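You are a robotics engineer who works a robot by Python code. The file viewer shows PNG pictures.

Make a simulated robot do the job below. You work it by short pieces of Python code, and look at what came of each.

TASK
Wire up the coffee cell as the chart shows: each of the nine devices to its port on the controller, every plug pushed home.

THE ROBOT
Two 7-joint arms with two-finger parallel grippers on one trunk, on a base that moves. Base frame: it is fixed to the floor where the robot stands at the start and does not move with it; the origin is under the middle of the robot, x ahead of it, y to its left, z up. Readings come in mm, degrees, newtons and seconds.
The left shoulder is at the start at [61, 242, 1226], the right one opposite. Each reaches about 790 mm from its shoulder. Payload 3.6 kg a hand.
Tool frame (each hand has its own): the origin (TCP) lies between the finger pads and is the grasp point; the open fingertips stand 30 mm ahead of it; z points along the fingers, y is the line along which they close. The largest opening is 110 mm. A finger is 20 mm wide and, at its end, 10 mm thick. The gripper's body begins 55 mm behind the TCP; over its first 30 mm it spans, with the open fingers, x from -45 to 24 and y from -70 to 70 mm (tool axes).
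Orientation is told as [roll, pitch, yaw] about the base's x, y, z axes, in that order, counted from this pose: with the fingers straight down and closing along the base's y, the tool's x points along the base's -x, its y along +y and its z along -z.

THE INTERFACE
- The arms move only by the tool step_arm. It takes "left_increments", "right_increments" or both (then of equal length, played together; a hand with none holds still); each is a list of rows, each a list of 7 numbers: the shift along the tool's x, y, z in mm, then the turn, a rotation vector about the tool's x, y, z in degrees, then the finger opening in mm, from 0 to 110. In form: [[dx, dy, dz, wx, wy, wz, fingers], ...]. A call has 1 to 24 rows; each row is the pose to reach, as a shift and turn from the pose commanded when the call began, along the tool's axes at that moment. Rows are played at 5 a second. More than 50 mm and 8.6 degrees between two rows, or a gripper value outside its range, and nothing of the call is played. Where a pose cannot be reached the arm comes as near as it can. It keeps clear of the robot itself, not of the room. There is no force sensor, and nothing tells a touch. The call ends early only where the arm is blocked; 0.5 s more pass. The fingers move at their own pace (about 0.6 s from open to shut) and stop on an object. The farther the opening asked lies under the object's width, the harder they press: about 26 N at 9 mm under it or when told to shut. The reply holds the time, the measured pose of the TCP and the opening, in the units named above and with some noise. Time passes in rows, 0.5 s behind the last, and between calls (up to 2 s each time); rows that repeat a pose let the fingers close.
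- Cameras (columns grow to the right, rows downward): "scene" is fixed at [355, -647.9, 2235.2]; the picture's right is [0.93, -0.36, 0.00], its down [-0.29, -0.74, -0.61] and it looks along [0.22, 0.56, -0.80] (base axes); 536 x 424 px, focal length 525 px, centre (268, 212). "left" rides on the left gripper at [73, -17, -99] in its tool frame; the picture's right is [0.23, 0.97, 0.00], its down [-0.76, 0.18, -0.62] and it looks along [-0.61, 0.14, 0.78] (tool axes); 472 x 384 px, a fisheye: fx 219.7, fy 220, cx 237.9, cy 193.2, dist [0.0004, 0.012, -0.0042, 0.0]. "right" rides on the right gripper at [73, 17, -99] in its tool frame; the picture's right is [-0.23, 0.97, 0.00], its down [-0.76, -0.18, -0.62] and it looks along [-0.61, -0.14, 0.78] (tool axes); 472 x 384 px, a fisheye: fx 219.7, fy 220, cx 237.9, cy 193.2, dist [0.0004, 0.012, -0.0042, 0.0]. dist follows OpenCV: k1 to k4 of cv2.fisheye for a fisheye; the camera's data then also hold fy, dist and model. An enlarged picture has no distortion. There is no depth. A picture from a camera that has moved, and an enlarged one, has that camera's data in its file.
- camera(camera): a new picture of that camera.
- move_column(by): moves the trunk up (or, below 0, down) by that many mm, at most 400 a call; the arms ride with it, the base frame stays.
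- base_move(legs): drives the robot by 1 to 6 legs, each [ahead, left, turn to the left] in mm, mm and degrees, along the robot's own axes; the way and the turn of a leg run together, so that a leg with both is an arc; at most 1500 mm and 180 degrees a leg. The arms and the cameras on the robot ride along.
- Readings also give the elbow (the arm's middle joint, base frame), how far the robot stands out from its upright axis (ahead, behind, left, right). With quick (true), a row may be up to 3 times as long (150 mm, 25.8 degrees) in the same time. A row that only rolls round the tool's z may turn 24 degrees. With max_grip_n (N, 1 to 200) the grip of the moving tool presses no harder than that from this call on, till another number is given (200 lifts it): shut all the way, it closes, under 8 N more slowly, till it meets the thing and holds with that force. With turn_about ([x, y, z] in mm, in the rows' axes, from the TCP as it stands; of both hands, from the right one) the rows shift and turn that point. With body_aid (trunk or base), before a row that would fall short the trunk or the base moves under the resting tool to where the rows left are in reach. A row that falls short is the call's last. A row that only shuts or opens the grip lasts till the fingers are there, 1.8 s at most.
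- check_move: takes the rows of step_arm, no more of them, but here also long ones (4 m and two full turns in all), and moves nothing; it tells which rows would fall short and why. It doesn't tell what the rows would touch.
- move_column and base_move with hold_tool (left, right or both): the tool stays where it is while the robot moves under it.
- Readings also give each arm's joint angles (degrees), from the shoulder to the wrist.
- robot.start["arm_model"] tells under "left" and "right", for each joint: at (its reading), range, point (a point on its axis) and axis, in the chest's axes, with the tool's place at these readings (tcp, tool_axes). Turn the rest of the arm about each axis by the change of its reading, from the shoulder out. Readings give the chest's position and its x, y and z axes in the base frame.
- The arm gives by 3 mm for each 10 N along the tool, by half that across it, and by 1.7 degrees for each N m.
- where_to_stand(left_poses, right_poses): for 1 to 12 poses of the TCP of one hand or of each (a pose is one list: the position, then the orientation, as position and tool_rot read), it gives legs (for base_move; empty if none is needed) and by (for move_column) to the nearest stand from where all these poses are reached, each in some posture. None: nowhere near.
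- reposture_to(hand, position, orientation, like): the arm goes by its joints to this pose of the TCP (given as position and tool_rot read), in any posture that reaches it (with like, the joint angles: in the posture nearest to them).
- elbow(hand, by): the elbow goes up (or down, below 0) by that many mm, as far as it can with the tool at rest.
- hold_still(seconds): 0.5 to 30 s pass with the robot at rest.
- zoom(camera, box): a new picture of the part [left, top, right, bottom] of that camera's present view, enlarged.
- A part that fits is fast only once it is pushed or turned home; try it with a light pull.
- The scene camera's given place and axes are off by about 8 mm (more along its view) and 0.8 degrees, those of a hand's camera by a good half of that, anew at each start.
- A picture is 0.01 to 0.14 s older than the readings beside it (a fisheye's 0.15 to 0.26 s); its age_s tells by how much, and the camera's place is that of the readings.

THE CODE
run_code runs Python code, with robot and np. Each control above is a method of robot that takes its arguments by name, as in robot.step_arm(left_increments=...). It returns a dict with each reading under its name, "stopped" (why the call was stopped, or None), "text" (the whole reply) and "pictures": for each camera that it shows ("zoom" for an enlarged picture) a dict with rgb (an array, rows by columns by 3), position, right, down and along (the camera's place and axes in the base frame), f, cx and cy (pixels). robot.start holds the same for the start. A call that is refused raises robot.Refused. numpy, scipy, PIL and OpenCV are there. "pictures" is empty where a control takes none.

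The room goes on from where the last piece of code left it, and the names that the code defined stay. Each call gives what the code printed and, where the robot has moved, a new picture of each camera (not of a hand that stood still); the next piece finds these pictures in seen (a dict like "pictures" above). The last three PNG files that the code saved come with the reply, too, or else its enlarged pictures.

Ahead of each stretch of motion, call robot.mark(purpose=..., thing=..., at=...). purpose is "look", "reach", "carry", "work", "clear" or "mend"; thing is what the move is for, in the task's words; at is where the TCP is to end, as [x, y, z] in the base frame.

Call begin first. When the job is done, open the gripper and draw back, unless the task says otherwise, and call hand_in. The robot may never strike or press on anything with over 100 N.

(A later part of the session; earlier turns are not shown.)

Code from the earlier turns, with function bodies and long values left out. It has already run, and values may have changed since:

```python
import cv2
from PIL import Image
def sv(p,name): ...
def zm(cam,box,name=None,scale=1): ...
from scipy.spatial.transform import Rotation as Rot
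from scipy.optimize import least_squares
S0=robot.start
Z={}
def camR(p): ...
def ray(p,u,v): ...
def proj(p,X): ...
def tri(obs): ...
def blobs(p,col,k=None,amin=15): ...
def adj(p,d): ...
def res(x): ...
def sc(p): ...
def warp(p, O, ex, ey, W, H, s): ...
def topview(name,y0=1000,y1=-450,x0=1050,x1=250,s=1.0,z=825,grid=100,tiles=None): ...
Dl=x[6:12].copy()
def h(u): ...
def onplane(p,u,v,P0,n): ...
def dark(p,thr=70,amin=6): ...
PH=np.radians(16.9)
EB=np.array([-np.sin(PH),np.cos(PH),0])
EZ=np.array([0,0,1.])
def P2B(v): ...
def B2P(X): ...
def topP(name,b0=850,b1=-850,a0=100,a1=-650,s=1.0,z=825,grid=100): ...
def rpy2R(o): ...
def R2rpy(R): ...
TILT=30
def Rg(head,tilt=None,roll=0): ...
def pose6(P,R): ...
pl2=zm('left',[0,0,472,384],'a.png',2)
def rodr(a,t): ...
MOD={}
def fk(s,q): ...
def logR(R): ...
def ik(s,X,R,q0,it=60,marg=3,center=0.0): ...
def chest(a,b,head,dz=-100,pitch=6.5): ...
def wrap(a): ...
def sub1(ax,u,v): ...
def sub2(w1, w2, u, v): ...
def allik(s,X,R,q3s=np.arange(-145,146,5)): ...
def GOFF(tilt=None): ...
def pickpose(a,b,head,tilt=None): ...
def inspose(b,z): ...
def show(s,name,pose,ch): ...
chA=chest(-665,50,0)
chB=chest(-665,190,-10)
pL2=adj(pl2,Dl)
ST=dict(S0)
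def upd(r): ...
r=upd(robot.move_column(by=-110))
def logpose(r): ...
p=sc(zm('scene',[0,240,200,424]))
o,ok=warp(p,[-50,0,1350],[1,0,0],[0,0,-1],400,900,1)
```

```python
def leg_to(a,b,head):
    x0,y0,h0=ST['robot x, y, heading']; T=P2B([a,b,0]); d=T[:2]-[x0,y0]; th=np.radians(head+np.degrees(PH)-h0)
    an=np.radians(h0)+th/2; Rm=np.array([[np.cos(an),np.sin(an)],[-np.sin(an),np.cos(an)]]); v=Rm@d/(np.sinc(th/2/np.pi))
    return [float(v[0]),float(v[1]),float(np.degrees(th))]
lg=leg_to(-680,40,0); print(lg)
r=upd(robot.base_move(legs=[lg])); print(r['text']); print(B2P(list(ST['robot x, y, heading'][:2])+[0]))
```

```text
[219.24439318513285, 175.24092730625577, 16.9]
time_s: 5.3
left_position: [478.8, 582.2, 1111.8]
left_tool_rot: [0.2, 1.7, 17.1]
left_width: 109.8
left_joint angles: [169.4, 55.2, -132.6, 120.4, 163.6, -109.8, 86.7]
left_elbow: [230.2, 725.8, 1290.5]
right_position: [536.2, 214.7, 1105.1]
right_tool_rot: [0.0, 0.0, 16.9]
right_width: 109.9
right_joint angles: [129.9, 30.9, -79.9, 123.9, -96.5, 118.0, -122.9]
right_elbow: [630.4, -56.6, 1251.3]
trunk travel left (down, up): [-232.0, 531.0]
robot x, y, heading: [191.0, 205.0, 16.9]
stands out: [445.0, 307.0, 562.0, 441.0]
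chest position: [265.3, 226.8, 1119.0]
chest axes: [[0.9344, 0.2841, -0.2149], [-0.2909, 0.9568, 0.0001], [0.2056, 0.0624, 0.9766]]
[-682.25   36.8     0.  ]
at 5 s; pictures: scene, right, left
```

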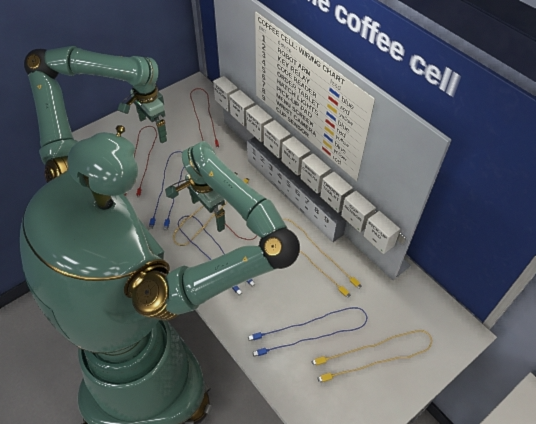

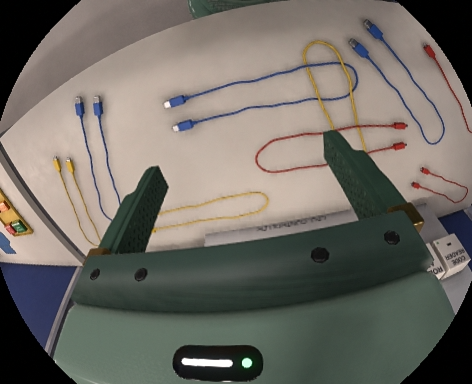

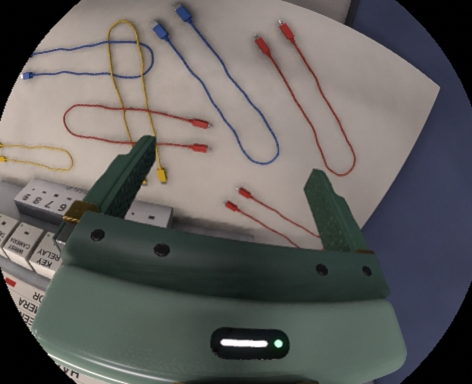

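```python
for s in ('left','right'):
    p=seen[s]; print(s,(p['position']-ST[s+'_position'])@rpy2R(ST[s+'_tool_rot']))
    x_,r_,_,_=fk(s,ST[s+'_joint angles']); print(np.array(ST['chest position'])+np.array(ST['chest axes']).T@x_)
def im8(p): return np.asarray(p['rgb']).astype(np.uint8)
def bright(im,g=0.6): return (255*(im/255.)**g).astype(np.uint8)
F={}
F['r_a']=zm('right',[105,155,185,235]); F['r_b']=zm('right',[310,120,390,200])
F['l_a']=zm('left',[90,125,170,205]); F['l_b']=zm('left',[285,158,365,238])
for nm,ks in (('a.png',['r_a','r_b']),('b.png',['l_a','l_b'])):
    Image.fromarray(np.hstack([cv2.resize(bright(im8(F[k])),None,fx=2,fy=2,interpolation=cv2.INTER_CUBIC) for k in ks])).save(nm)
for k in F: print(k,F[k]['f'],F[k]['cx'],F[k]['cy'])
```

```text
left [ 74.22 -16.76 -98.  ]
[ 479.19  580.38 1111.12]
right [ 71.65  16.33 -97.9 ]
[ 538.04  213.9  1105.24]
r_a 1038.4 726.6 225.8
r_b 898.0 -305.8 406.2
l_a 928.9 768.4 383.3
l_b 1061.6 -231.6 208.6
at 5 s; pictures: a.png, b.png
```

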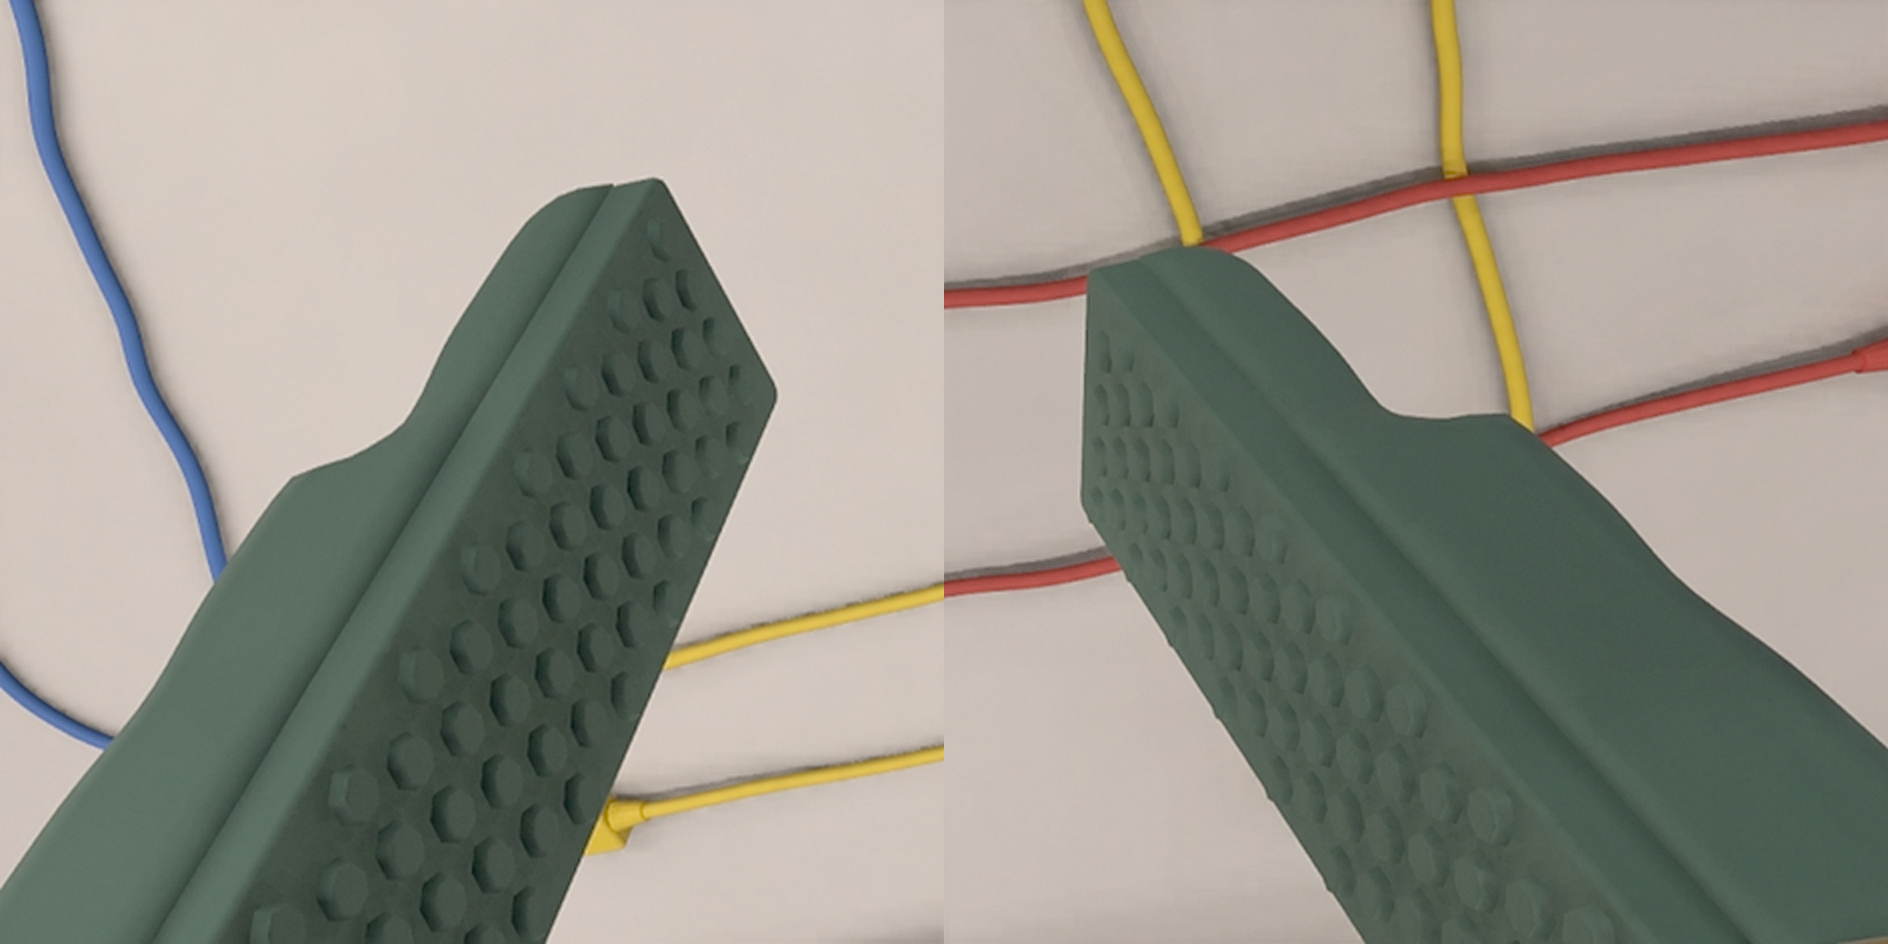

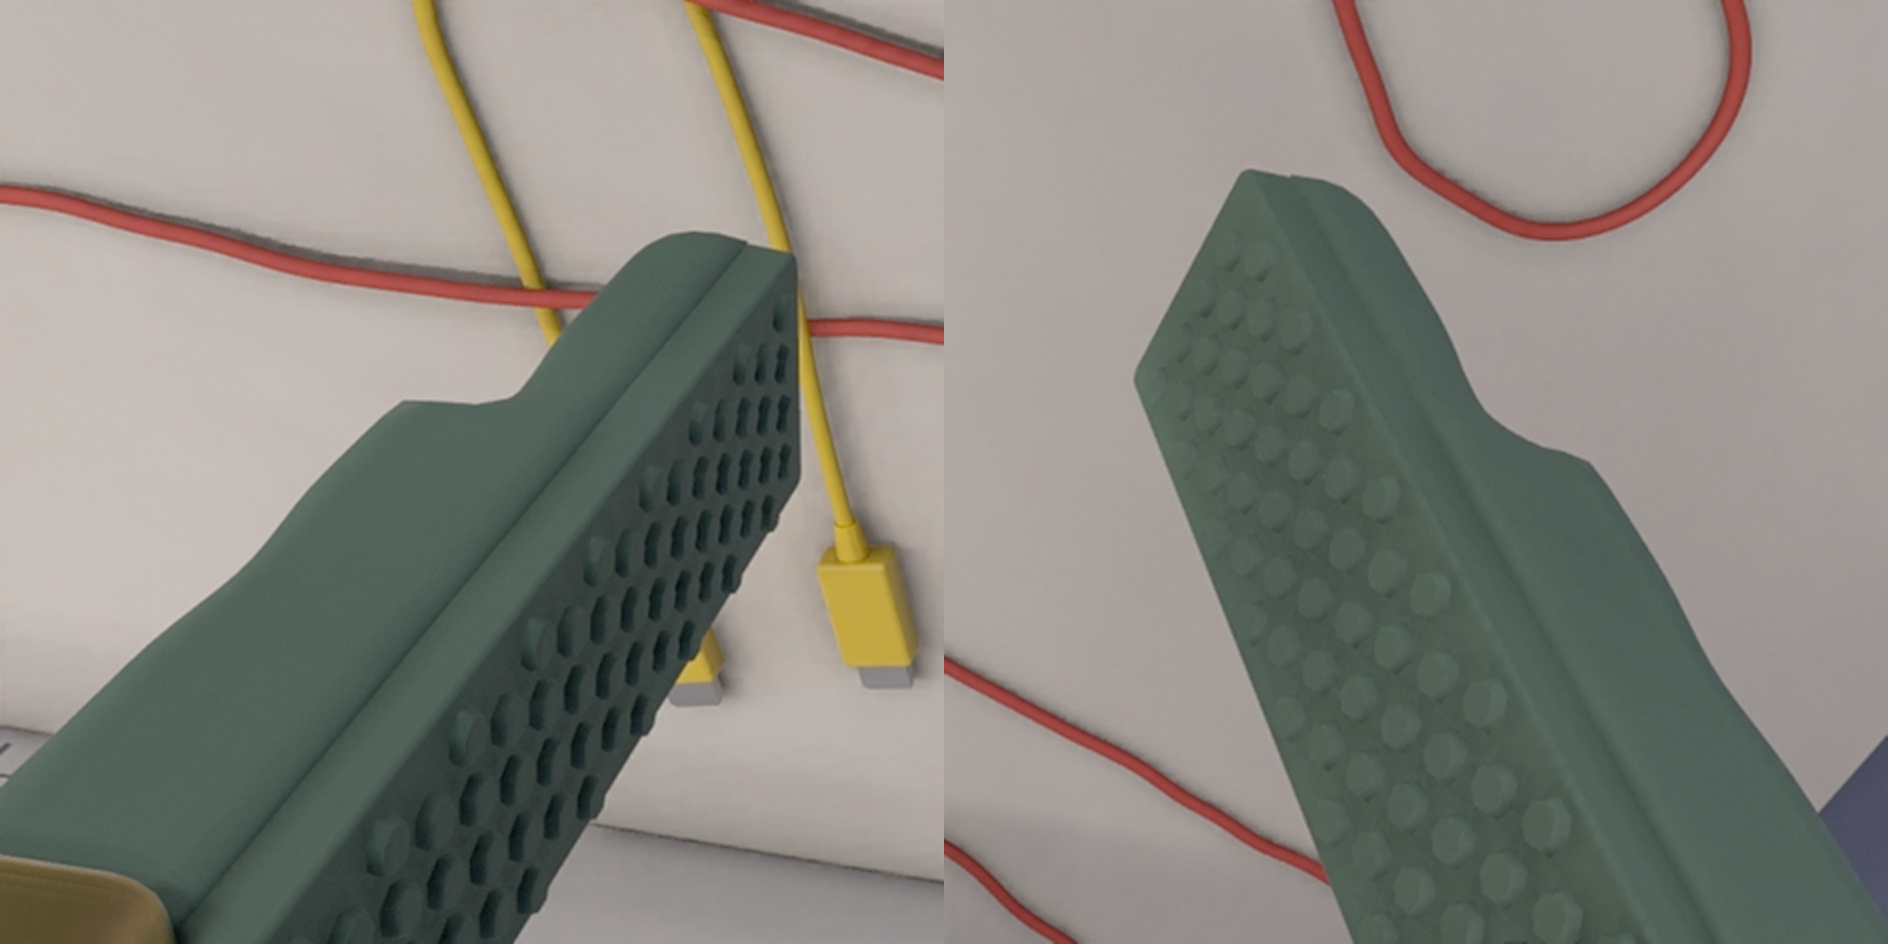

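```python
def mount_nom(s):
    sg=1 if s=='left' else -1
    al=np.array([-0.6062,0.1415*sg,0.7826]); rt=np.array([0.2272*sg,0.9738,0.]); al/=np.linalg.norm(al); rt-=al*(rt@al); rt/=np.linalg.norm(rt)
    return np.array([73.,-17.*sg,-99.]),np.array([rt,np.cross(al,rt),al]).T
HE={'left':np.zeros(6),'right':np.zeros(6)}   # true mount = nominal + d (tool axes)
def mount(s,d=None):
    d=HE[s] if d is None else d; t,R=mount_nom(s); return t+d[:3],Rot.from_rotvec(np.radians(d[3:])).as_matrix()@R
def orth(M): U,_,Vt=np.linalg.svd(M); return U@Vt
def toolpose_of(p,s):
    t,R=mount_nom(s); Rt=orth(camR(p))@R.T; return p['position']-Rt@t,Rt
def withpose(p,pos,R):
    q=dict(p); q['position']=np.asarray(pos,float); q['right'],q['down'],q['along']=R[:,0],R[:,1],R[:,2]; return q
def intool(p,s,d=None): return withpose(p,*mount(s,d))
def inworld(p,s,T=None,d=None):
    X,R=toolpose_of(p,s) if T is None else T; t,Rc=mount(s,d); return withpose(p,X+R@t,R@Rc)
FO={'right':[('r_a',658,175,10,-55),('r_a',779,394,-10,-55),('r_b',145,270,10,55),('r_b',136,503,-10,55)],
    'left':[('l_a',797,255,10,-55),('l_a',802,482,-10,-55),('l_b',303,167,10,55),('l_b',189,379,-10,55)]}
for s in FO:
    def rs(d):
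        o=[(proj(intool(F[k],s,d[:6]),[xx/10*d[6],yy,30])-[h(u),h(v)])/1.0 for k,u,v,xx,yy in FO[s]]
        return np.r_[np.ravel(o),d[:6]/[3,3,3,.35,.35,.35],(d[6]-10)/1]
    so=least_squares(rs,np.r_[np.zeros(6),10]); print(s,so.x,so.fun); HE[s]=so.x[:6]
def look(cam,X,half=40,name=None,scale=2):
    p0=robot.camera(camera=cam)['pictures'][cam]
    p0=sc(p0) if cam=='scene' else inworld(p0,cam)
    u,v=proj(p0,X); H_,W_=p0['rgb'].shape[:2]
    hv=half*(424/536 if cam=='scene' else 1)
    u=np.clip(u,half,W_-half); v=np.clip(v,hv,H_-hv)
    return zm(cam,[int(u-half),int(v-hv),int(u+half),int(v+hv)],name,scale)
V1={}
V1['b']=look('right',P2B([-320,-167,825]),30,'a.png')
V1['r']=look('left',P2B([-196,272,825]),30,'b.png')
V1['y']=look('left',P2B([-90,198,825]),30,'c.png')
for k in V1: print(V1[k]['f'])
```

```text
right [-3.91 -2.63  6.63  0.04 -0.12 -0.11  9.55] [ 0.69  0.28 -0.56 -0.24 -0.45 -0.61  0.27  0.59 -1.3  -0.88  2.21  0.1  -0.34 -0.33 -0.45]
left [ 1.66  1.5   1.15 -0.07  0.    0.1   9.62] [ 0.29 -0.37 -0.27  0.3  -0.34  0.17  0.35 -0.11  0.55  0.5   0.38 -0.2   0.01  0.27 -0.38]
1377.5
1545.7
1478.0
at 5 s; pictures: a.png, b.png, c.png
```

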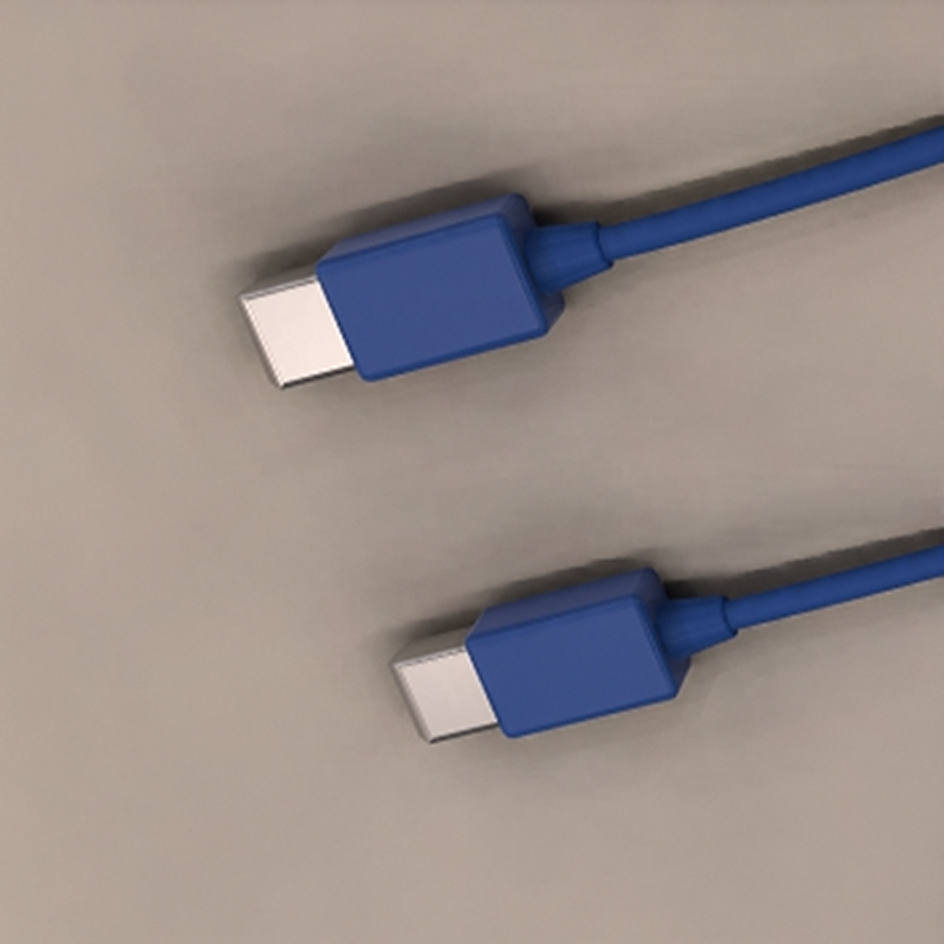

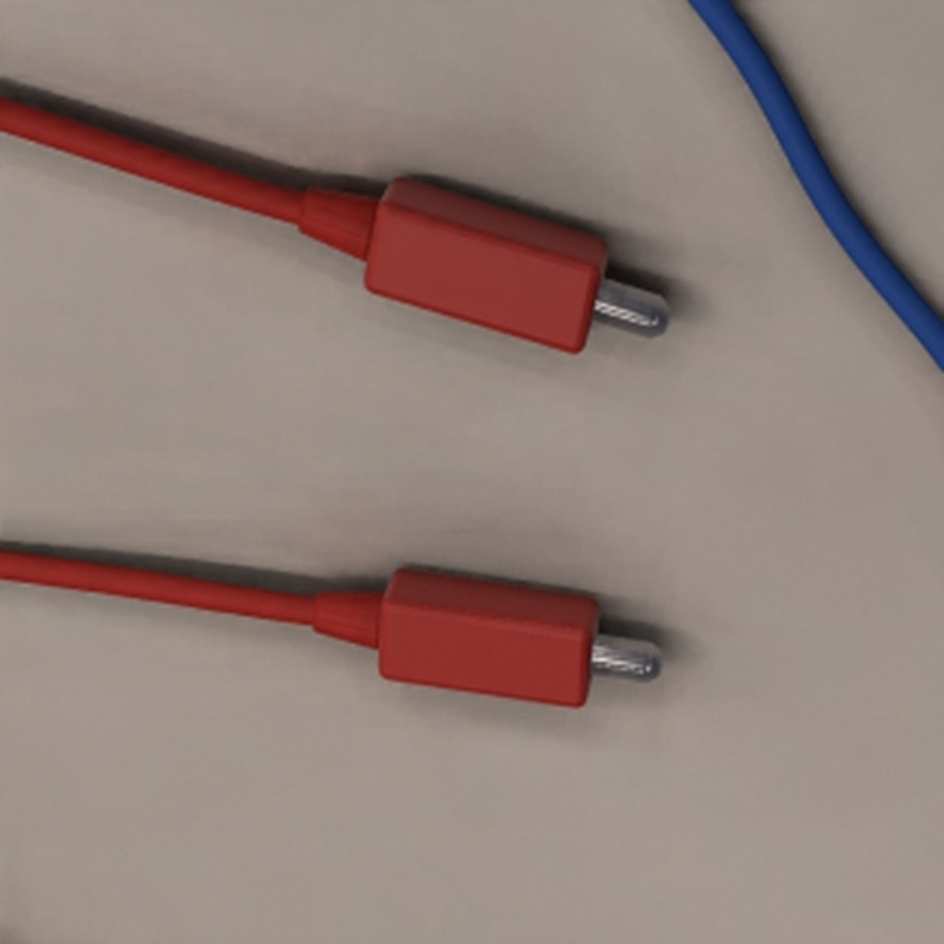

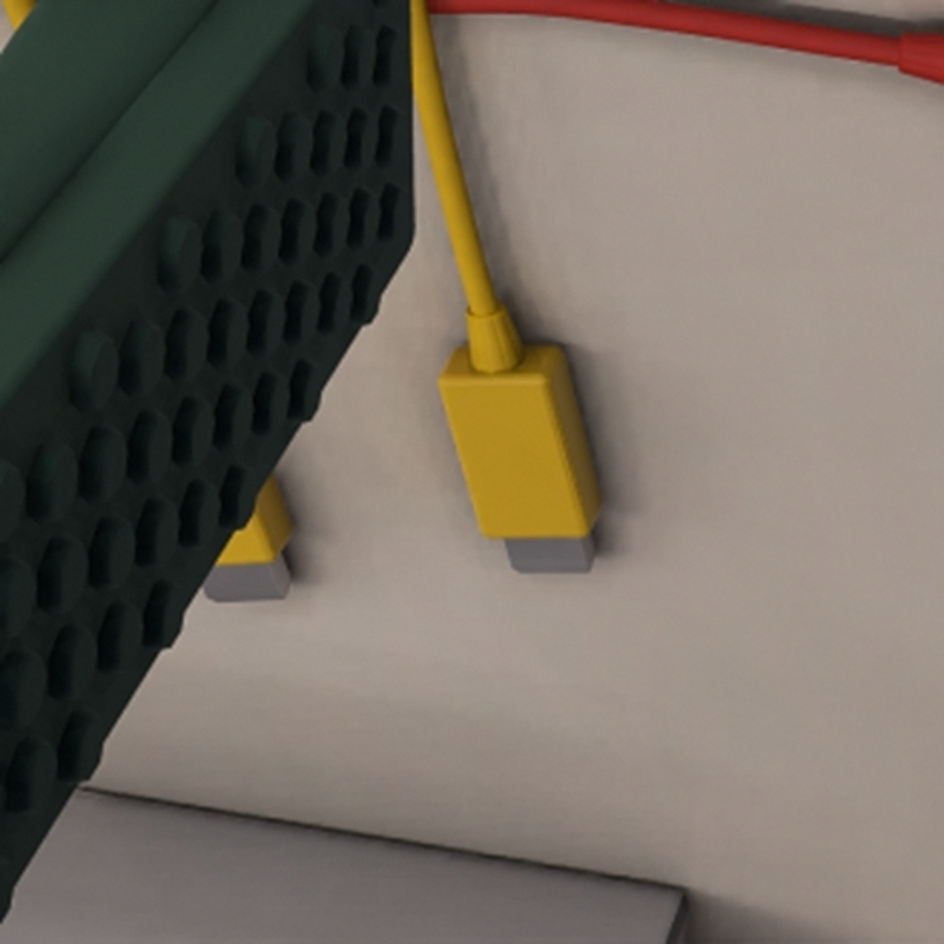

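```python
from scipy.spatial import ConvexHull
from scipy.ndimage import map_coordinates, gaussian_filter
DIM={'b':dict(L=27.5,W=18,H=14,n=14,nw=14,nh=10),'y':dict(L=30,W=18,H=11,n=10,nw=14,nh=5),'r':dict(L=29,W=13,H=13,n=10,nw=6,nh=6)}
def chroma(p,col):
    k='_c'+col
    if k not in p:
        a=np.asarray(p['rgb']).astype(float); R_,G_,B_=a[...,0],a[...,1],a[...,2]
        p[k]=gaussian_filter({'r':R_-(G_+B_)/2,'y':(R_+G_)/2-B_,'b':B_-(R_+G_)/2}[col],0.6)
    return p[k]
SG=np.array([[a,b,c] for a in(-1,1) for b in(-1,1) for c in(-1,1)],float)
def hitbox(o,D,lo,hi):
    with np.errstate(all='ignore'):
        t1=(lo-o)/D; t2=(hi-o)/D
    tn=np.minimum(t1,t2).max(1); tf=np.maximum(t1,t2).min(1); return (tf>tn)&(tf>0),tn
def bodyedges(p,P,R,d,rr=1.0,step=4):
    # silhouette samples of the rounded body: (points on inner box, in unit coordinates), normals
    half=np.array([d['L'],d['W'],d['H']])/2-rr; C=np.array([-d['L']/2,0,0])
    X=P+(C+SG*half)@R.T; uv=proj(p,X); hv=ConvexHull(uv).vertices; S=[];N=[]
    cen=uv.mean(0)
    for i,j in zip(hv,np.roll(hv,-1)):
        e=uv[j]-uv[i]; ln=np.linalg.norm(e); n=np.array([e[1],-e[0]])/ln
        if n@(uv[i]-cen)<0: n=-n
        m=max(int(ln/step),1)
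        for t in (np.arange(m)+.5)/m: S.append(SG[i]*(1-t)+SG[j]*t); N.append(n)
    return np.array(S),np.array(N)
def predict(p,P,R,d,S,N,rr=1.0):
    half=np.array([d['L'],d['W'],d['H']])/2-rr; X=P+(np.array([-d['L']/2,0,0])+S*half)@R.T
    uv=proj(p,X); zc=(X-p['position'])@p['along']; xy=(uv-[p['cx'],p['cy']])/p['f']
    return uv+N*(rr*p['f']/zc*np.sqrt(1+(xy*N).sum(1)**2))[:,None]
def rays(p,uv):
    D=np.c_[(uv-[p['cx'],p['cy']])/p['f'],np.ones(len(uv))]@camR(p).T; return D/np.linalg.norm(D,axis=1)[:,None]
def findedges(p,col,P,R,d,srch,occ=None):
    S,N=bodyedges(p,P,R,d); uv=predict(p,P,R,d,S,N); o=(p['position']-P)@R; D=rays(p,uv)@R
    ok=np.ones(len(S),bool)
    ok&=~hitbox(o,D,np.array([-d['L']-14,-4.6,-4.6]),np.array([-d['L'],4.6,4.6]))[0]
    if o[0]>-3: ok&=~hitbox(o,D,np.array([0,-d['nw']/2-1,-d['nh']/2-1]),np.array([d['n']+1,d['nw']/2+1,d['nh']/2+1]))[0]
    if occ is not None: ok&=~occ(p,uv,P+(np.array([-d['L']/2,0,0])+S*np.array([d['L'],d['W'],d['H']])/2)@R.T)
    c=chroma(p,col); H_,W_=c.shape; t=np.arange(-srch-4,srch+4.01,0.5)
    q=uv[:,None,:]+t[None,:,None]*N[:,None,:]; ok&=(q.min((1,2))>1)&(q[...,0].max(1)<W_-2)&(q[...,1].max(1)<H_-2)
    v=map_coordinates(c,[q[...,1],q[...,0]],order=1); M=np.zeros_like(uv)
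    a=np.asarray(p['rgb']).astype(float).sum(2)/3; iv=map_coordinates(a,[q[...,1],q[...,0]],order=1); nv=v/(iv+15)
    for i in np.where(ok)[0]:
        g=nv[i,:-8]-nv[i,8:]; g=np.where((nv[i,:-8]>0.33)&(nv[i,8:]<0.38),g,0); k=np.argmax(g)
        if g[k]<0.2 or k<2 or k>len(g)-3: ok[i]=False; continue
        w=v[i,k-2:k+11]; mid=(w[:2].mean()+w[-2:].mean())/2; j=np.where((w[:-1]>=mid)&(w[1:]<mid))[0]
        if len(j)==0: ok[i]=False; continue
        j=j[0]; M[i]=uv[i]+N[i]*(t[k-2+j]+0.5*(w[j]-mid)/(w[j]-w[j+1]))
    return S[ok],N[ok],M[ok]
def Rhead(hd,pitch=0,roll=0): return Rot.from_euler('xyz',[roll,pitch,hd+np.degrees(PH)],degrees=True).as_matrix()
def drawplug(p,P,R,d,im=None,scale=2,M=None):
    if im is None: im=cv2.resize(bright(im8(p),0.75),None,fx=scale,fy=scale,interpolation=cv2.INTER_CUBIC)
    for c,hf,cl in [([-d['L']/2,0,0],[d['L']/2,d['W']/2,d['H']/2],(0,255,0)),([d['n']/2,0,0],[d['n']/2,d['nw']/2,d['nh']/2],(255,0,255))]:
        uv=(proj(p,P+(np.array(c)+SG*hf)@R.T)+.5)*scale-.5
        for i in range(8):
            for j in range(i):
                if np.abs(SG[i]-SG[j]).sum()==2: cv2.line(im,tuple((uv[i]*16).astype(int)),tuple((uv[j]*16).astype(int)),cl,1,cv2.LINE_AA,4)
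    if M is not None:
        for m in M: cv2.circle(im,tuple((((m+.5)*scale-.5)*16).astype(int)),20,(255,255,255),-1,cv2.LINE_AA,4)
    return im
ZT=820.
def coarse(p,col,a,b,hd,rad=12,dh=(-8,-4,0,4,8)):
    d=DIM[col]; c=chroma(p,col)/(np.asarray(p['rgb']).astype(float).sum(2)/3+15); m=(c>0.35).astype(np.float32); best=None
    for e in dh:
        R=Rhead(hd+e); P=P2B([a,b,ZT+d['H']/2]); uv=proj(p,P+(np.array([-d['L']/2,0,0])+SG*[d['L']/2,d['W']/2,d['H']/2])@R.T)
        c0=uv.mean(0); sz=int(np.abs(uv-c0).max()+10); T=np.zeros((2*sz+1,2*sz+1),np.uint8); cv2.fillConvexPoly(T,cv2.convexHull(np.round(uv-c0+sz).astype(np.int32)),1)
        T=T*2.-cv2.dilate(T,np.ones((11,11),np.uint8)); s_=cv2.filter2D(m,-1,T.astype(np.float32),borderType=cv2.BORDER_CONSTANT)
        yy,xx=np.mgrid[:m.shape[0],:m.shape[1]]; px=rad*p['f']/((P-p['position'])@p['along']); s_[np.hypot(xx-c0[0],yy-c0[1])>px]=-1e9
        j,i=np.unravel_index(np.argmax(s_),s_.shape)
        if best is None or s_[j,i]>best[0]:
            u0=proj(p,P)+[i-c0[0],j-c0[1]]; q=B2P(onplane(p,u0[0],u0[1],P,EZ)); best=(s_[j,i],q[0],q[1],hd+e)
    return best[1:]
def fittable(p,col,a,b,hd,rad=12,free=(),dh=(-8,-4,0,4,8),occ=None):
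    a,b,hd=coarse(p,col,a,b,hd,rad,dh); d=dict(DIM[col]); x=np.array([a,b,hd,ZT]+[d[k] for k in 'LWH']); x0=x.copy()
    sig=np.array([50,50,50,20 if 'z' in free else .01]+[3 if k in free else .01 for k in 'LWH'])
    def un(x): dd=dict(d,L=x[4],W=x[5],H=x[6]); return P2B([x[0],x[1],x[3]+x[6]/2]),Rhead(x[2]),dd
    sp=p['f']/((P2B([a,b,ZT])-p['position'])@p['along'])
    for sr in (2.5,1.5,1.0):
        S,N,M=findedges(p,col,*un(x),max(sr*sp,2.5),occ)
        so=least_squares(lambda x:np.r_[((predict(p,*un(x),S,N)-M)*N).sum(1)/0.4,(x-x0)/sig],x,loss='soft_l1'); x=so.x
    return x,un(x),M,(len(S),float(np.sqrt(np.mean(so.fun[:len(S)]**2))*0.4))
def sh(a,b,hd,col): return a+DIM[col]['L']/2*np.cos(np.radians(hd)),b+DIM[col]['L']/2*np.sin(np.radians(hd)),hd
ims=[]
for col,cam,lst in [('b','right',[(-297,-167,-90),(-345,-167,-90)]),('r','left',[(-171,277,88),(-222,268,85)]),('y','left',[(-90,198,13)])]:
    p=inworld(V1[col],cam); im=None
    for a,b,hd in lst:
        x,m,M,q=fittable(p,col,*sh(a,b,hd,col),free='LWH'); print(col,x,q); im=drawplug(p,*m,im=im,M=M)
        ps=sc(look('scene',m[0],42)); 
        try: x,m,M,q=fittable(ps,col,*sh(a,b,hd,col),free='LWH'); print('   scene',x,q)
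        except Exception as e: print(e)
    ims.append(im)
for n,im in zip('abc',ims): Image.fromarray(im).save(n+'.png')
```

```text
b [-301.65 -177.22  -89.18  820.     25.32   14.45   12.96] (60, 0.1355959046177589)
   scene [-297.09 -182.18  -88.58  820.     27.5    14.48   13.17] (8, 0.022450550189145463)
b [-346.43 -180.2   -84.62  820.     28.09   16.5     2.47] (39, 2.1666216092514423)
   scene [-345.78 -180.96  -89.34  820.     27.5    14.5    13.28] (16, 0.07480964545419024)
r [-178.99  285.18   93.47  820.     29.02   11.78   11.18] (50, 0.06651740777953234)
   scene [-171.36  309.71   89.28  820.     29.     13.     13.01] (10, 0.5595426037381696)
r [-227.37  278.7    85.5   820.     29.02   11.4    12.23] (54, 0.07790729299466281)
   scene [-229.82  279.63   93.21  820.     29.     13.     13.  ] (1, 2.1273767403913457e-05)
y [-84.85 201.36  14.12 820.    29.02  16.55   9.75] (57, 0.10623261447460788)
   scene [-62.09 207.14   5.11 820.    30.    18.    11.  ] (1, 2.652038009198516e-05)
at 5 s; pictures: a.png, b.png, c.png
```

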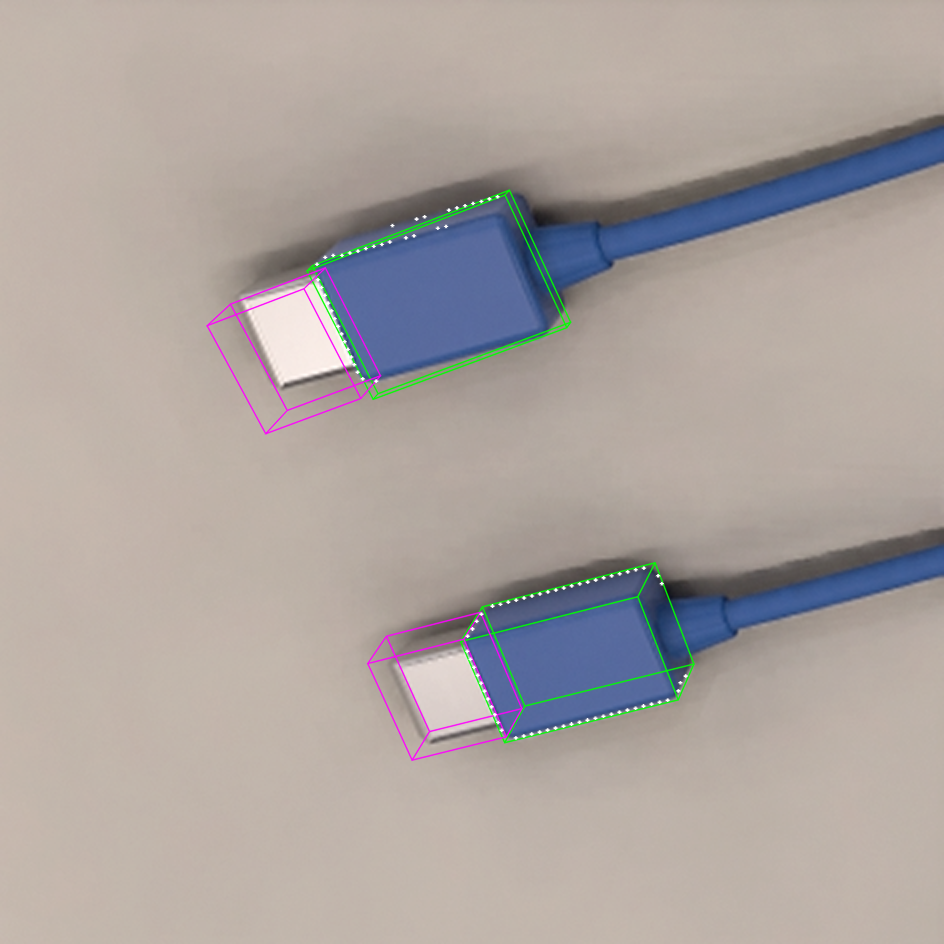

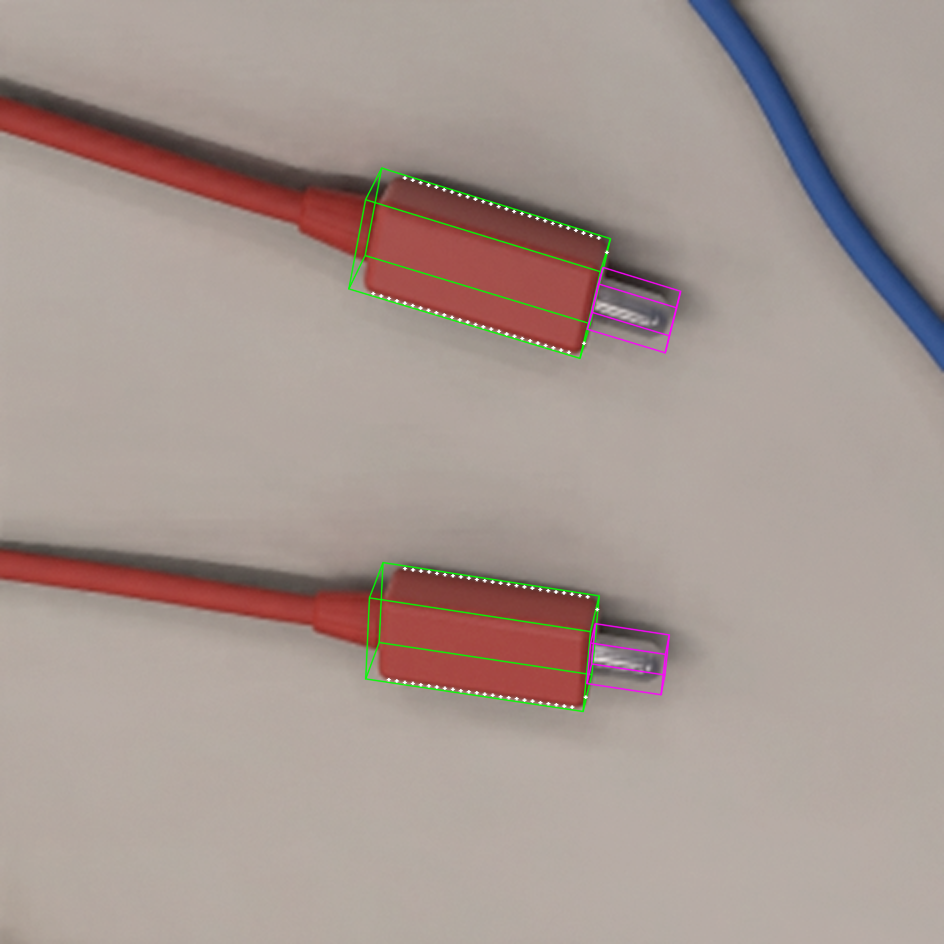

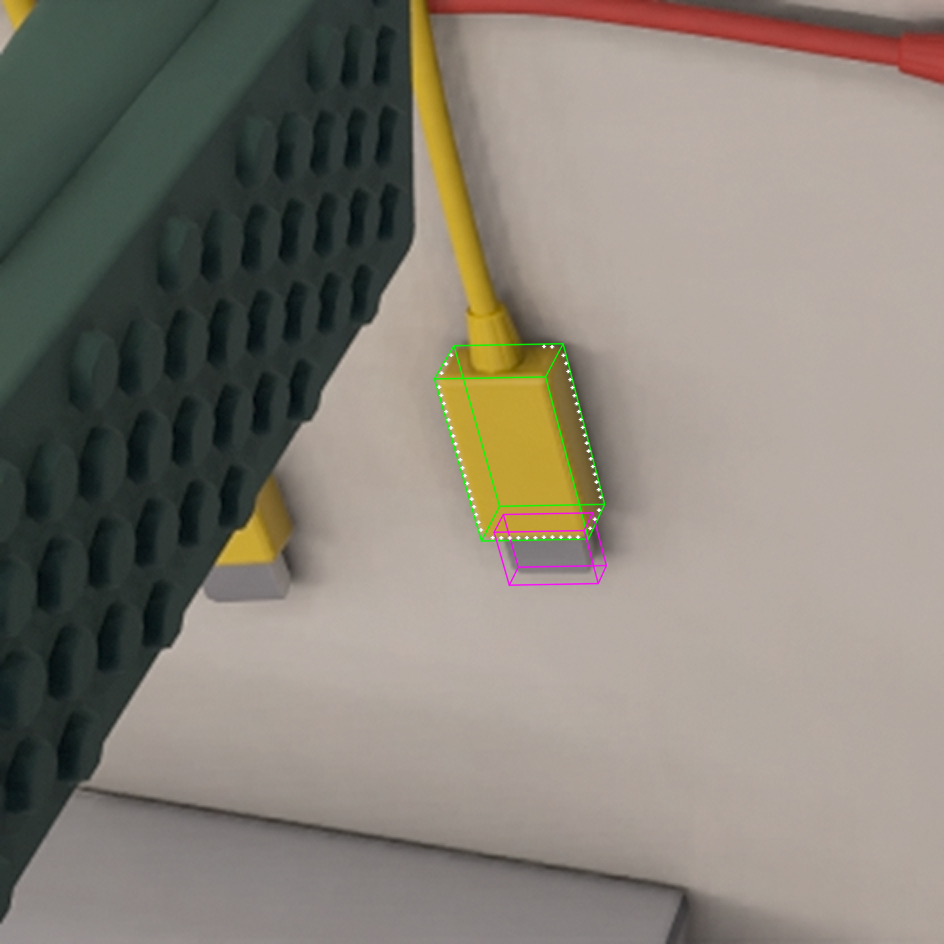

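```python
DIM={'b':dict(L=25.4,W=14.6,H=13,n=13,nw=11.5,nh=8),'y':dict(L=29,W=16.5,H=9.8,n=9,nw=13,nh=4.5),'r':dict(L=26.5,W=11.7,H=11.7,n=9.5,nw=5.5,nh=5.5)}
# pixel convention test
for half in (30,60,120):
    p=look('right',P2B([-297,-167,825]),half); q=inworld(p,'right'); x,m,M,qq=fittable(q,'b',-301,-177,-89); print(half,p['f'],x[:3],qq)
    q['cx']-=.5;q['cy']-=.5; x,m,M,qq=fittable(q,'b',-301,-177,-89); print('   ',x[:3],qq)
```

```text
30 1449.0 [-301.49 -177.16  -89.11] (63, 0.22956889326294863)
    [-301.34 -177.08  -89.11] (63, 0.22835178056857225)
60 683.5 [-301.65 -177.25  -89.05] (29, 0.20843498795222187)
    [-301.33 -177.1   -89.05] (29, 0.20157800371692072)
120 183.9 [-301.22 -177.19  -86.86] (7, 0.26474784729446904)
    [-300.05 -176.62  -87.  ] (7, 0.25602514182881486)
at 5 s; pictures: 090_zoom.png, 092_zoom.png, 094_zoom.png
```

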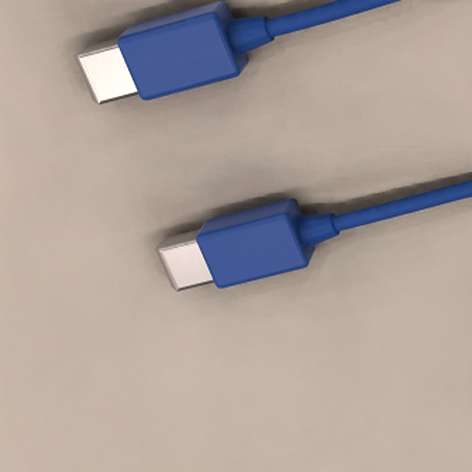

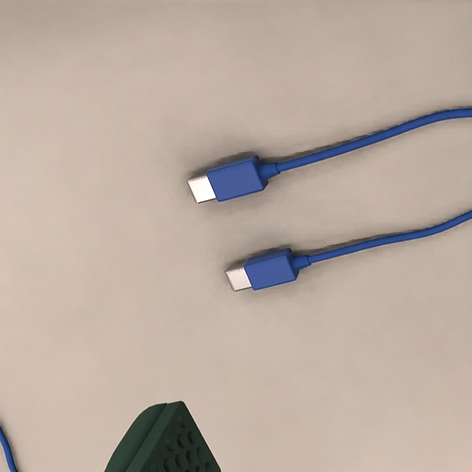

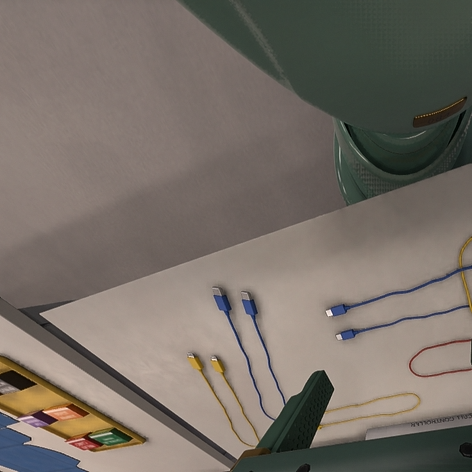

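```python
def zm(cam,box,name=None,scale=1):
    r=robot.zoom(camera=cam,box=box); p=dict(r['pictures']['zoom']); p['cx']-=.5; p['cy']-=.5; p['cam']=cam
    if name:
        im=im8(p)
        if scale!=1: im=cv2.resize(im,None,fx=scale,fy=scale,interpolation=cv2.INTER_CUBIC)
        Image.fromarray(im).save(name)
    return p
for D_ in (Z,F,V1):
    for k in D_:
        D_[k]=dict(D_[k])
        if 'cam' not in D_[k]:
            D_[k]['cx']-=.5; D_[k]['cy']-=.5; D_[k]['cam']={'s':'scene','l':'left','r':'right'}[k[0]] if D_ is not V1 else {'b':'right','r':'left','y':'left'}[k]
def W(p): return sc(p) if p['cam']=='scene' else inworld(p,p['cam'])
PL={'R0i':('r',-39,365,-114),'R0o':('r',-83,385,-114),'R1a':('r',-420,372,-133),'R1b':('r',-383,340,-133),'B1a':('b',-417,200,-133),'B1b':('b',-380,165,-133),
 'R2a':('r',-175,274,93),'R2b':('r',-225,266,86),'Y1a':('y',-95,198,14),'Y1b':('y',-75,150,14),'B2a':('b',-299,-167,-89),'B2b':('b',-347,-167,-89),
 'Y2i':('y',-47,-377,-90),'Y2o':('y',-95,-377,-90),'B3a':('b',-392,-330,160),'B3b':('b',-408,-375,160),'Y3a':('y',-296,-495,160),'Y3b':('y',-313,-541,160)}
PL={k:(v[0],)+sh(*v[1:],v[0]) for k,v in PL.items()}
def pcen(k): c,a,b,hd=PL[k]; return P2B([a-DIM[c]['L']/2*np.cos(np.radians(hd)),b-DIM[c]['L']/2*np.sin(np.radians(hd)),ZT+DIM[c]['H']/2])
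OBS=[]  # (picture, point name, u, v, sigma px)
def vid(p): return (p['cam'],)+tuple(np.round(p['position'],1))
def addplug(p,k,rad=14,minn=12,verbose=True):
    q=W(p); u=proj(q,pcen(k)); H_,W_=p['rgb'].shape[:2]
    if not(15<u[0]<W_-15 and 15<u[1]<H_-15) or (pcen(k)-q['position'])@q['along']<20: return
    try: x,m,M,(n,e)=fittable(q,*PL[k],rad=rad)
    except Exception as ex: return
    sp=q['f']/((m[0]-q['position'])@q['along']); full=len(bodyedges(q,*m)[0])
    good=n>=max(minn,0.55*full) and e<0.45
    if verbose: print(p['cam'],k,x[:3],n,full,round(e,2),'OK' if good else '')
    if good:
        u=proj(q,m[0]-m[1][:,0]*m[2]['L']/2); OBS.append((p,k,u[0],u[1],max(0.3,0.15*sp))); return x
for k in ['s1','s2','l1','l2','r2','r3','l5','r5','r4']:
    for n in PL: addplug(Z[k],n,minn=8,verbose=False)
print(len(OBS))
for cam in ('left','right','scene'):
    p0=robot.camera(camera=cam)['pictures'][cam]; p0['cam']=cam; p0=W(p0)
    for n in PL:
        u=proj(p0,pcen(n))
        if 10<u[0]<p0['rgb'].shape[1]-10 and 10<u[1]<(420 if cam=='scene' else 235):
            addplug(look(cam,pcen(n),44 if cam=='scene' else 22),n)
Image.fromarray(np.zeros((4,4,3),np.uint8)).save('a.png')
```

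```text
numpy/_core/fromnumeric.py:3860: RuntimeWarning: Mean of empty slice.
  return _methods._mean(a, axis=axis, dtype=dtype,
numpy/_core/_methods.py:144: RuntimeWarning: invalid value encountered in scalar divide
  ret = ret.dtype.type(ret / rcount)
21
left R0i [ -53.87  350.   -115.18] 44 62 0.58 
left R0o [ -97.29  370.54 -115.27] 44 64 0.36 OK
left R1a [-434.82  359.39 -131.3 ] 63 86 0.5 
left R1b [-398.76  327.84 -131.38] 70 91 0.64 
left B1a [-427.5   191.56 -133.79] 84 95 0.52 
left B1b [-392.62  157.87 -133.83] 72 85 0.47 
left R2a [-179.1   285.23   93.49] 55 78 0.19 OK
left R2b [-227.19  278.71   85.46] 61 84 0.63 
left Y1a [-84.7  201.6   14.18] 70 81 0.17 OK
left Y1b [-68.61 154.45  16.13] 20 81 0.28 
left B2a [-301.82 -173.24  -88.43] 28 32 0.53 
left B2b [-350.07 -172.28  -89.95] 39 45 0.36 OK
right R0i [ -52.67  350.76 -114.71] 31 47 0.33 OK
right R0o [ -95.97  371.45 -114.6 ] 32 47 0.33 OK
right R1a [-434.71  358.33 -131.13] 22 44 0.44 
right R1b [-398.73  326.47 -131.01] 15 31 0.34 
right B1a [-427.61  189.29 -133.6 ] 37 70 0.28 
right B1b [-393.11  156.15 -133.74] 44 79 0.19 OK
right R2a [-178.55  284.46   93.69] 55 64 0.49 
right R2b [-226.66  277.74   85.69] 54 63 0.42 OK
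right Y1a [-66.38 213.78  10.  ] 0 72 nan 
right Y1b [-68.35 163.72   6.  ] 0 77 nan 
right B2a [-301.45 -177.13  -89.17] 78 91 0.17 OK
right B2b [-349.38 -176.3   -89.34] 83 100 0.48 
right Y2i [ -54.13 -374.66  -85.99] 10 66 1.24 
right Y2o [-112.99 -382.84  -82.  ] 0 70 nan 
right B3a [-403.95 -318.49  158.58] 48 78 0.29 OK
right B3b [-421.37 -362.43  158.47] 43 70 0.44 OK
right Y3a [-313.38 -479.07  157.88] 38 62 0.62 
right Y3b [-331.13 -522.76  157.78] 36 58 0.6 
scene R0i [ -44.8   351.05 -115.85] 18 24 0.44 OK
scene R0o [ -77.05  388.87 -115.41] 6 24 0.05 
scene R1a [-430.95  358.18 -134.91] 5 28 0.12 
scene R1b [-394.21  326.15 -131.44] 19 28 0.21 OK
scene B1a [-423.84  188.17 -133.77] 21 34 0.12 OK
scene B1b [-389.14  154.72 -133.94] 23 34 0.14 OK
scene R2a [-174.27  296.04   85.03] 2 28 1.58 
scene R2b [-229.88  277.92   94.02] 1 26 0.0 
scene Y1a [-65.47 206.5    6.  ] 0 34 nan 
scene Y1b [-41.96 157.58  17.13] 9 32 1.03 
scene B2a [-296.84 -182.28  -87.37] 4 36 0.08 
scene B2b [-345.92 -178.78  -89.92] 16 36 0.24 
scene Y2i [ -45.92 -391.45  -88.01] 28 42 0.06 OK
scene Y2o [ -94.6  -393.21  -88.11] 28 40 0.08 OK
scene B3a [-401.4  -327.17  158.51] 26 40 0.05 OK
scene B3b [-419.28 -372.14  158.56] 26 40 0.06 OK
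scene Y3a [-309.44 -491.15  158.17] 30 44 0.19 OK
scene Y3b [-327.56 -535.93  158.01] 30 46 0.17 OK
at 5 s; pictures: none, as the robot has not moved
```

```python
import warnings; warnings.filterwarnings('ignore')
def addplug(p,k,rad=14,minn=12,verbose=False):
    q=W(p); u=proj(q,pcen(k)); H_,W_=p['rgb'].shape[:2]
    if not(15<u[0]<W_-15 and 15<u[1]<H_-15) or (pcen(k)-q['position'])@q['along']<20: return
    try: x,m,M,(n,e)=fittable(q,*PL[k],rad=rad)
    except Exception as ex: return
    sp=q['f']/((m[0]-q['position'])@q['along']); full=len(bodyedges(q,*m)[0])
    good=n>=max(minn,0.52*full) and e<0.7
    if verbose: print(p['cam'],k,x[:3],n,full,round(e,2),'OK' if good else '')
    if good:
        u=proj(q,m[0]-m[1][:,0]*m[2]['L']/2); OBS.append((p,k,u[0],u[1],max(0.3,0.15*sp))); HD.setdefault(k,[]).append(x[2]); return x
OBS=[];HD={}
for k in ['s1','s2','l1','l2','r2','r3','l5','r5','r4']:
    for n in PL: addplug(Z[k],n,minn=8)
for cam in ('left','right','scene'):
    p0=robot.camera(camera=cam)['pictures'][cam]; p0['cam']=cam; p0=W(p0)
    for n in PL:
        u=proj(p0,pcen(n))
        if 10<u[0]<p0['rgb'].shape[1]-10 and 10<u[1]<(420 if cam=='scene' else 235):
            addplug(look(cam,pcen(n),44 if cam=='scene' else 22),n)
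print(len(OBS))
# sockets in the scene camera
SOCK={f'p{i+1}':np.array([0,186-46.5*i,869.2]) for i in range(9)}
DEV=['code','arm','hatch','menu','key','wrist','order','cup','pad']
SOCK.update({n:np.array([0,372-93*i,1006.2]) for i,n in enumerate(DEV)})
SCOL=dict(zip([f'p{i}' for i in range(1,10)],'brybrybyr')); SCOL.update(dict(zip(DEV,'ybrbrybry')))
def findsock(p,k,rad=5,off=0):
    q=W(p) if 'adjd' not in p else p; s=0.1; n=300; c=SOCK[k]+[0,0,0]
    o,ok=warp(q,P2B(c+[0,15,15]),-EB,-EZ,n,n,s)
    g=gaussian_filter(o.astype(float).mean(2),1.5)
    if not ok[50:250,30:270].all(): return None
    r=int(rad/s); sub=gaussian_filter(g,12)[150-r:150+r,150-r:150+r]; j,i=np.unravel_index(np.argmin(sub),sub.shape); j+=150-r; i+=150-r
    lo=np.percentile(g[j-8:j+8,i-8:i+8],50); hi=np.percentile(g[ok],65); m=(g<(lo+hi)/2).astype(np.uint8)
    _,l,st,cen=cv2.connectedComponentsWithStats(m); L=l[j,i]
    if L==0: return None
    X=P2B(c+[0,15-cen[L][0]*s,15-cen[L][1]*s]); return X,st[L,2]*s,st[L,3]*s,st[L,4]*s*s,o
for k in SOCK:
    p=look('scene',P2B(SOCK[k]),44); f_=findsock(p,k)
    if f_ is None: print(k,None); continue
    print(k,B2P(f_[0]),np.round(f_[1:4],1))
```

```text
67
p1 [ -0.   186.29 868.1 ] [ 13.9   9.8 130.7]
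p2 [ -0.   139.5  868.51] [ 7.1  6.9 37.7]
p3 [ -0.    93.09 868.38] [14.2  6.2 84.4]
p4 [ -0.    46.5  868.58] [ 13.9   9.8 130.4]
p5 [  0.    -0.03 868.49] [ 7.   6.9 37.8]
p6 [ -0.   -46.6  868.52] [14.2  6.2 83.9]
p7 [ -0.   -93.16 868.59] [ 13.8   9.8 129.7]
p8 [   0.   -139.71  868.58] [14.1  6.3 82.6]
p9 [   0.   -186.19  868.77] [ 7.1  6.8 37.3]
code [  -0.    374.08 1002.83] [14.2  6.4 85.4]
arm [  -0.    280.6  1003.09] [ 13.9   9.9 131. ]
hatch [   0.    187.29 1003.29] [ 7.2  6.9 37.9]
menu [   0.     93.99 1003.34] [ 13.9   9.8 131.6]
key [   0.      0.87 1003.28] [ 7.1  7.  38.2]
wrist [   0.    -92.3  1003.26] [14.3  6.3 86.4]
order [   0.   -185.51 1003.47] [ 14.    9.8 133.2]
cup [  -0.   -278.62 1003.53] [ 7.3  7.1 39.1]
pad [   0.   -371.78 1003.6 ] [14.1  6.1 84. ]
at 5 s; pictures: 324_zoom.png, 326_zoom.png, 328_zoom.png
```

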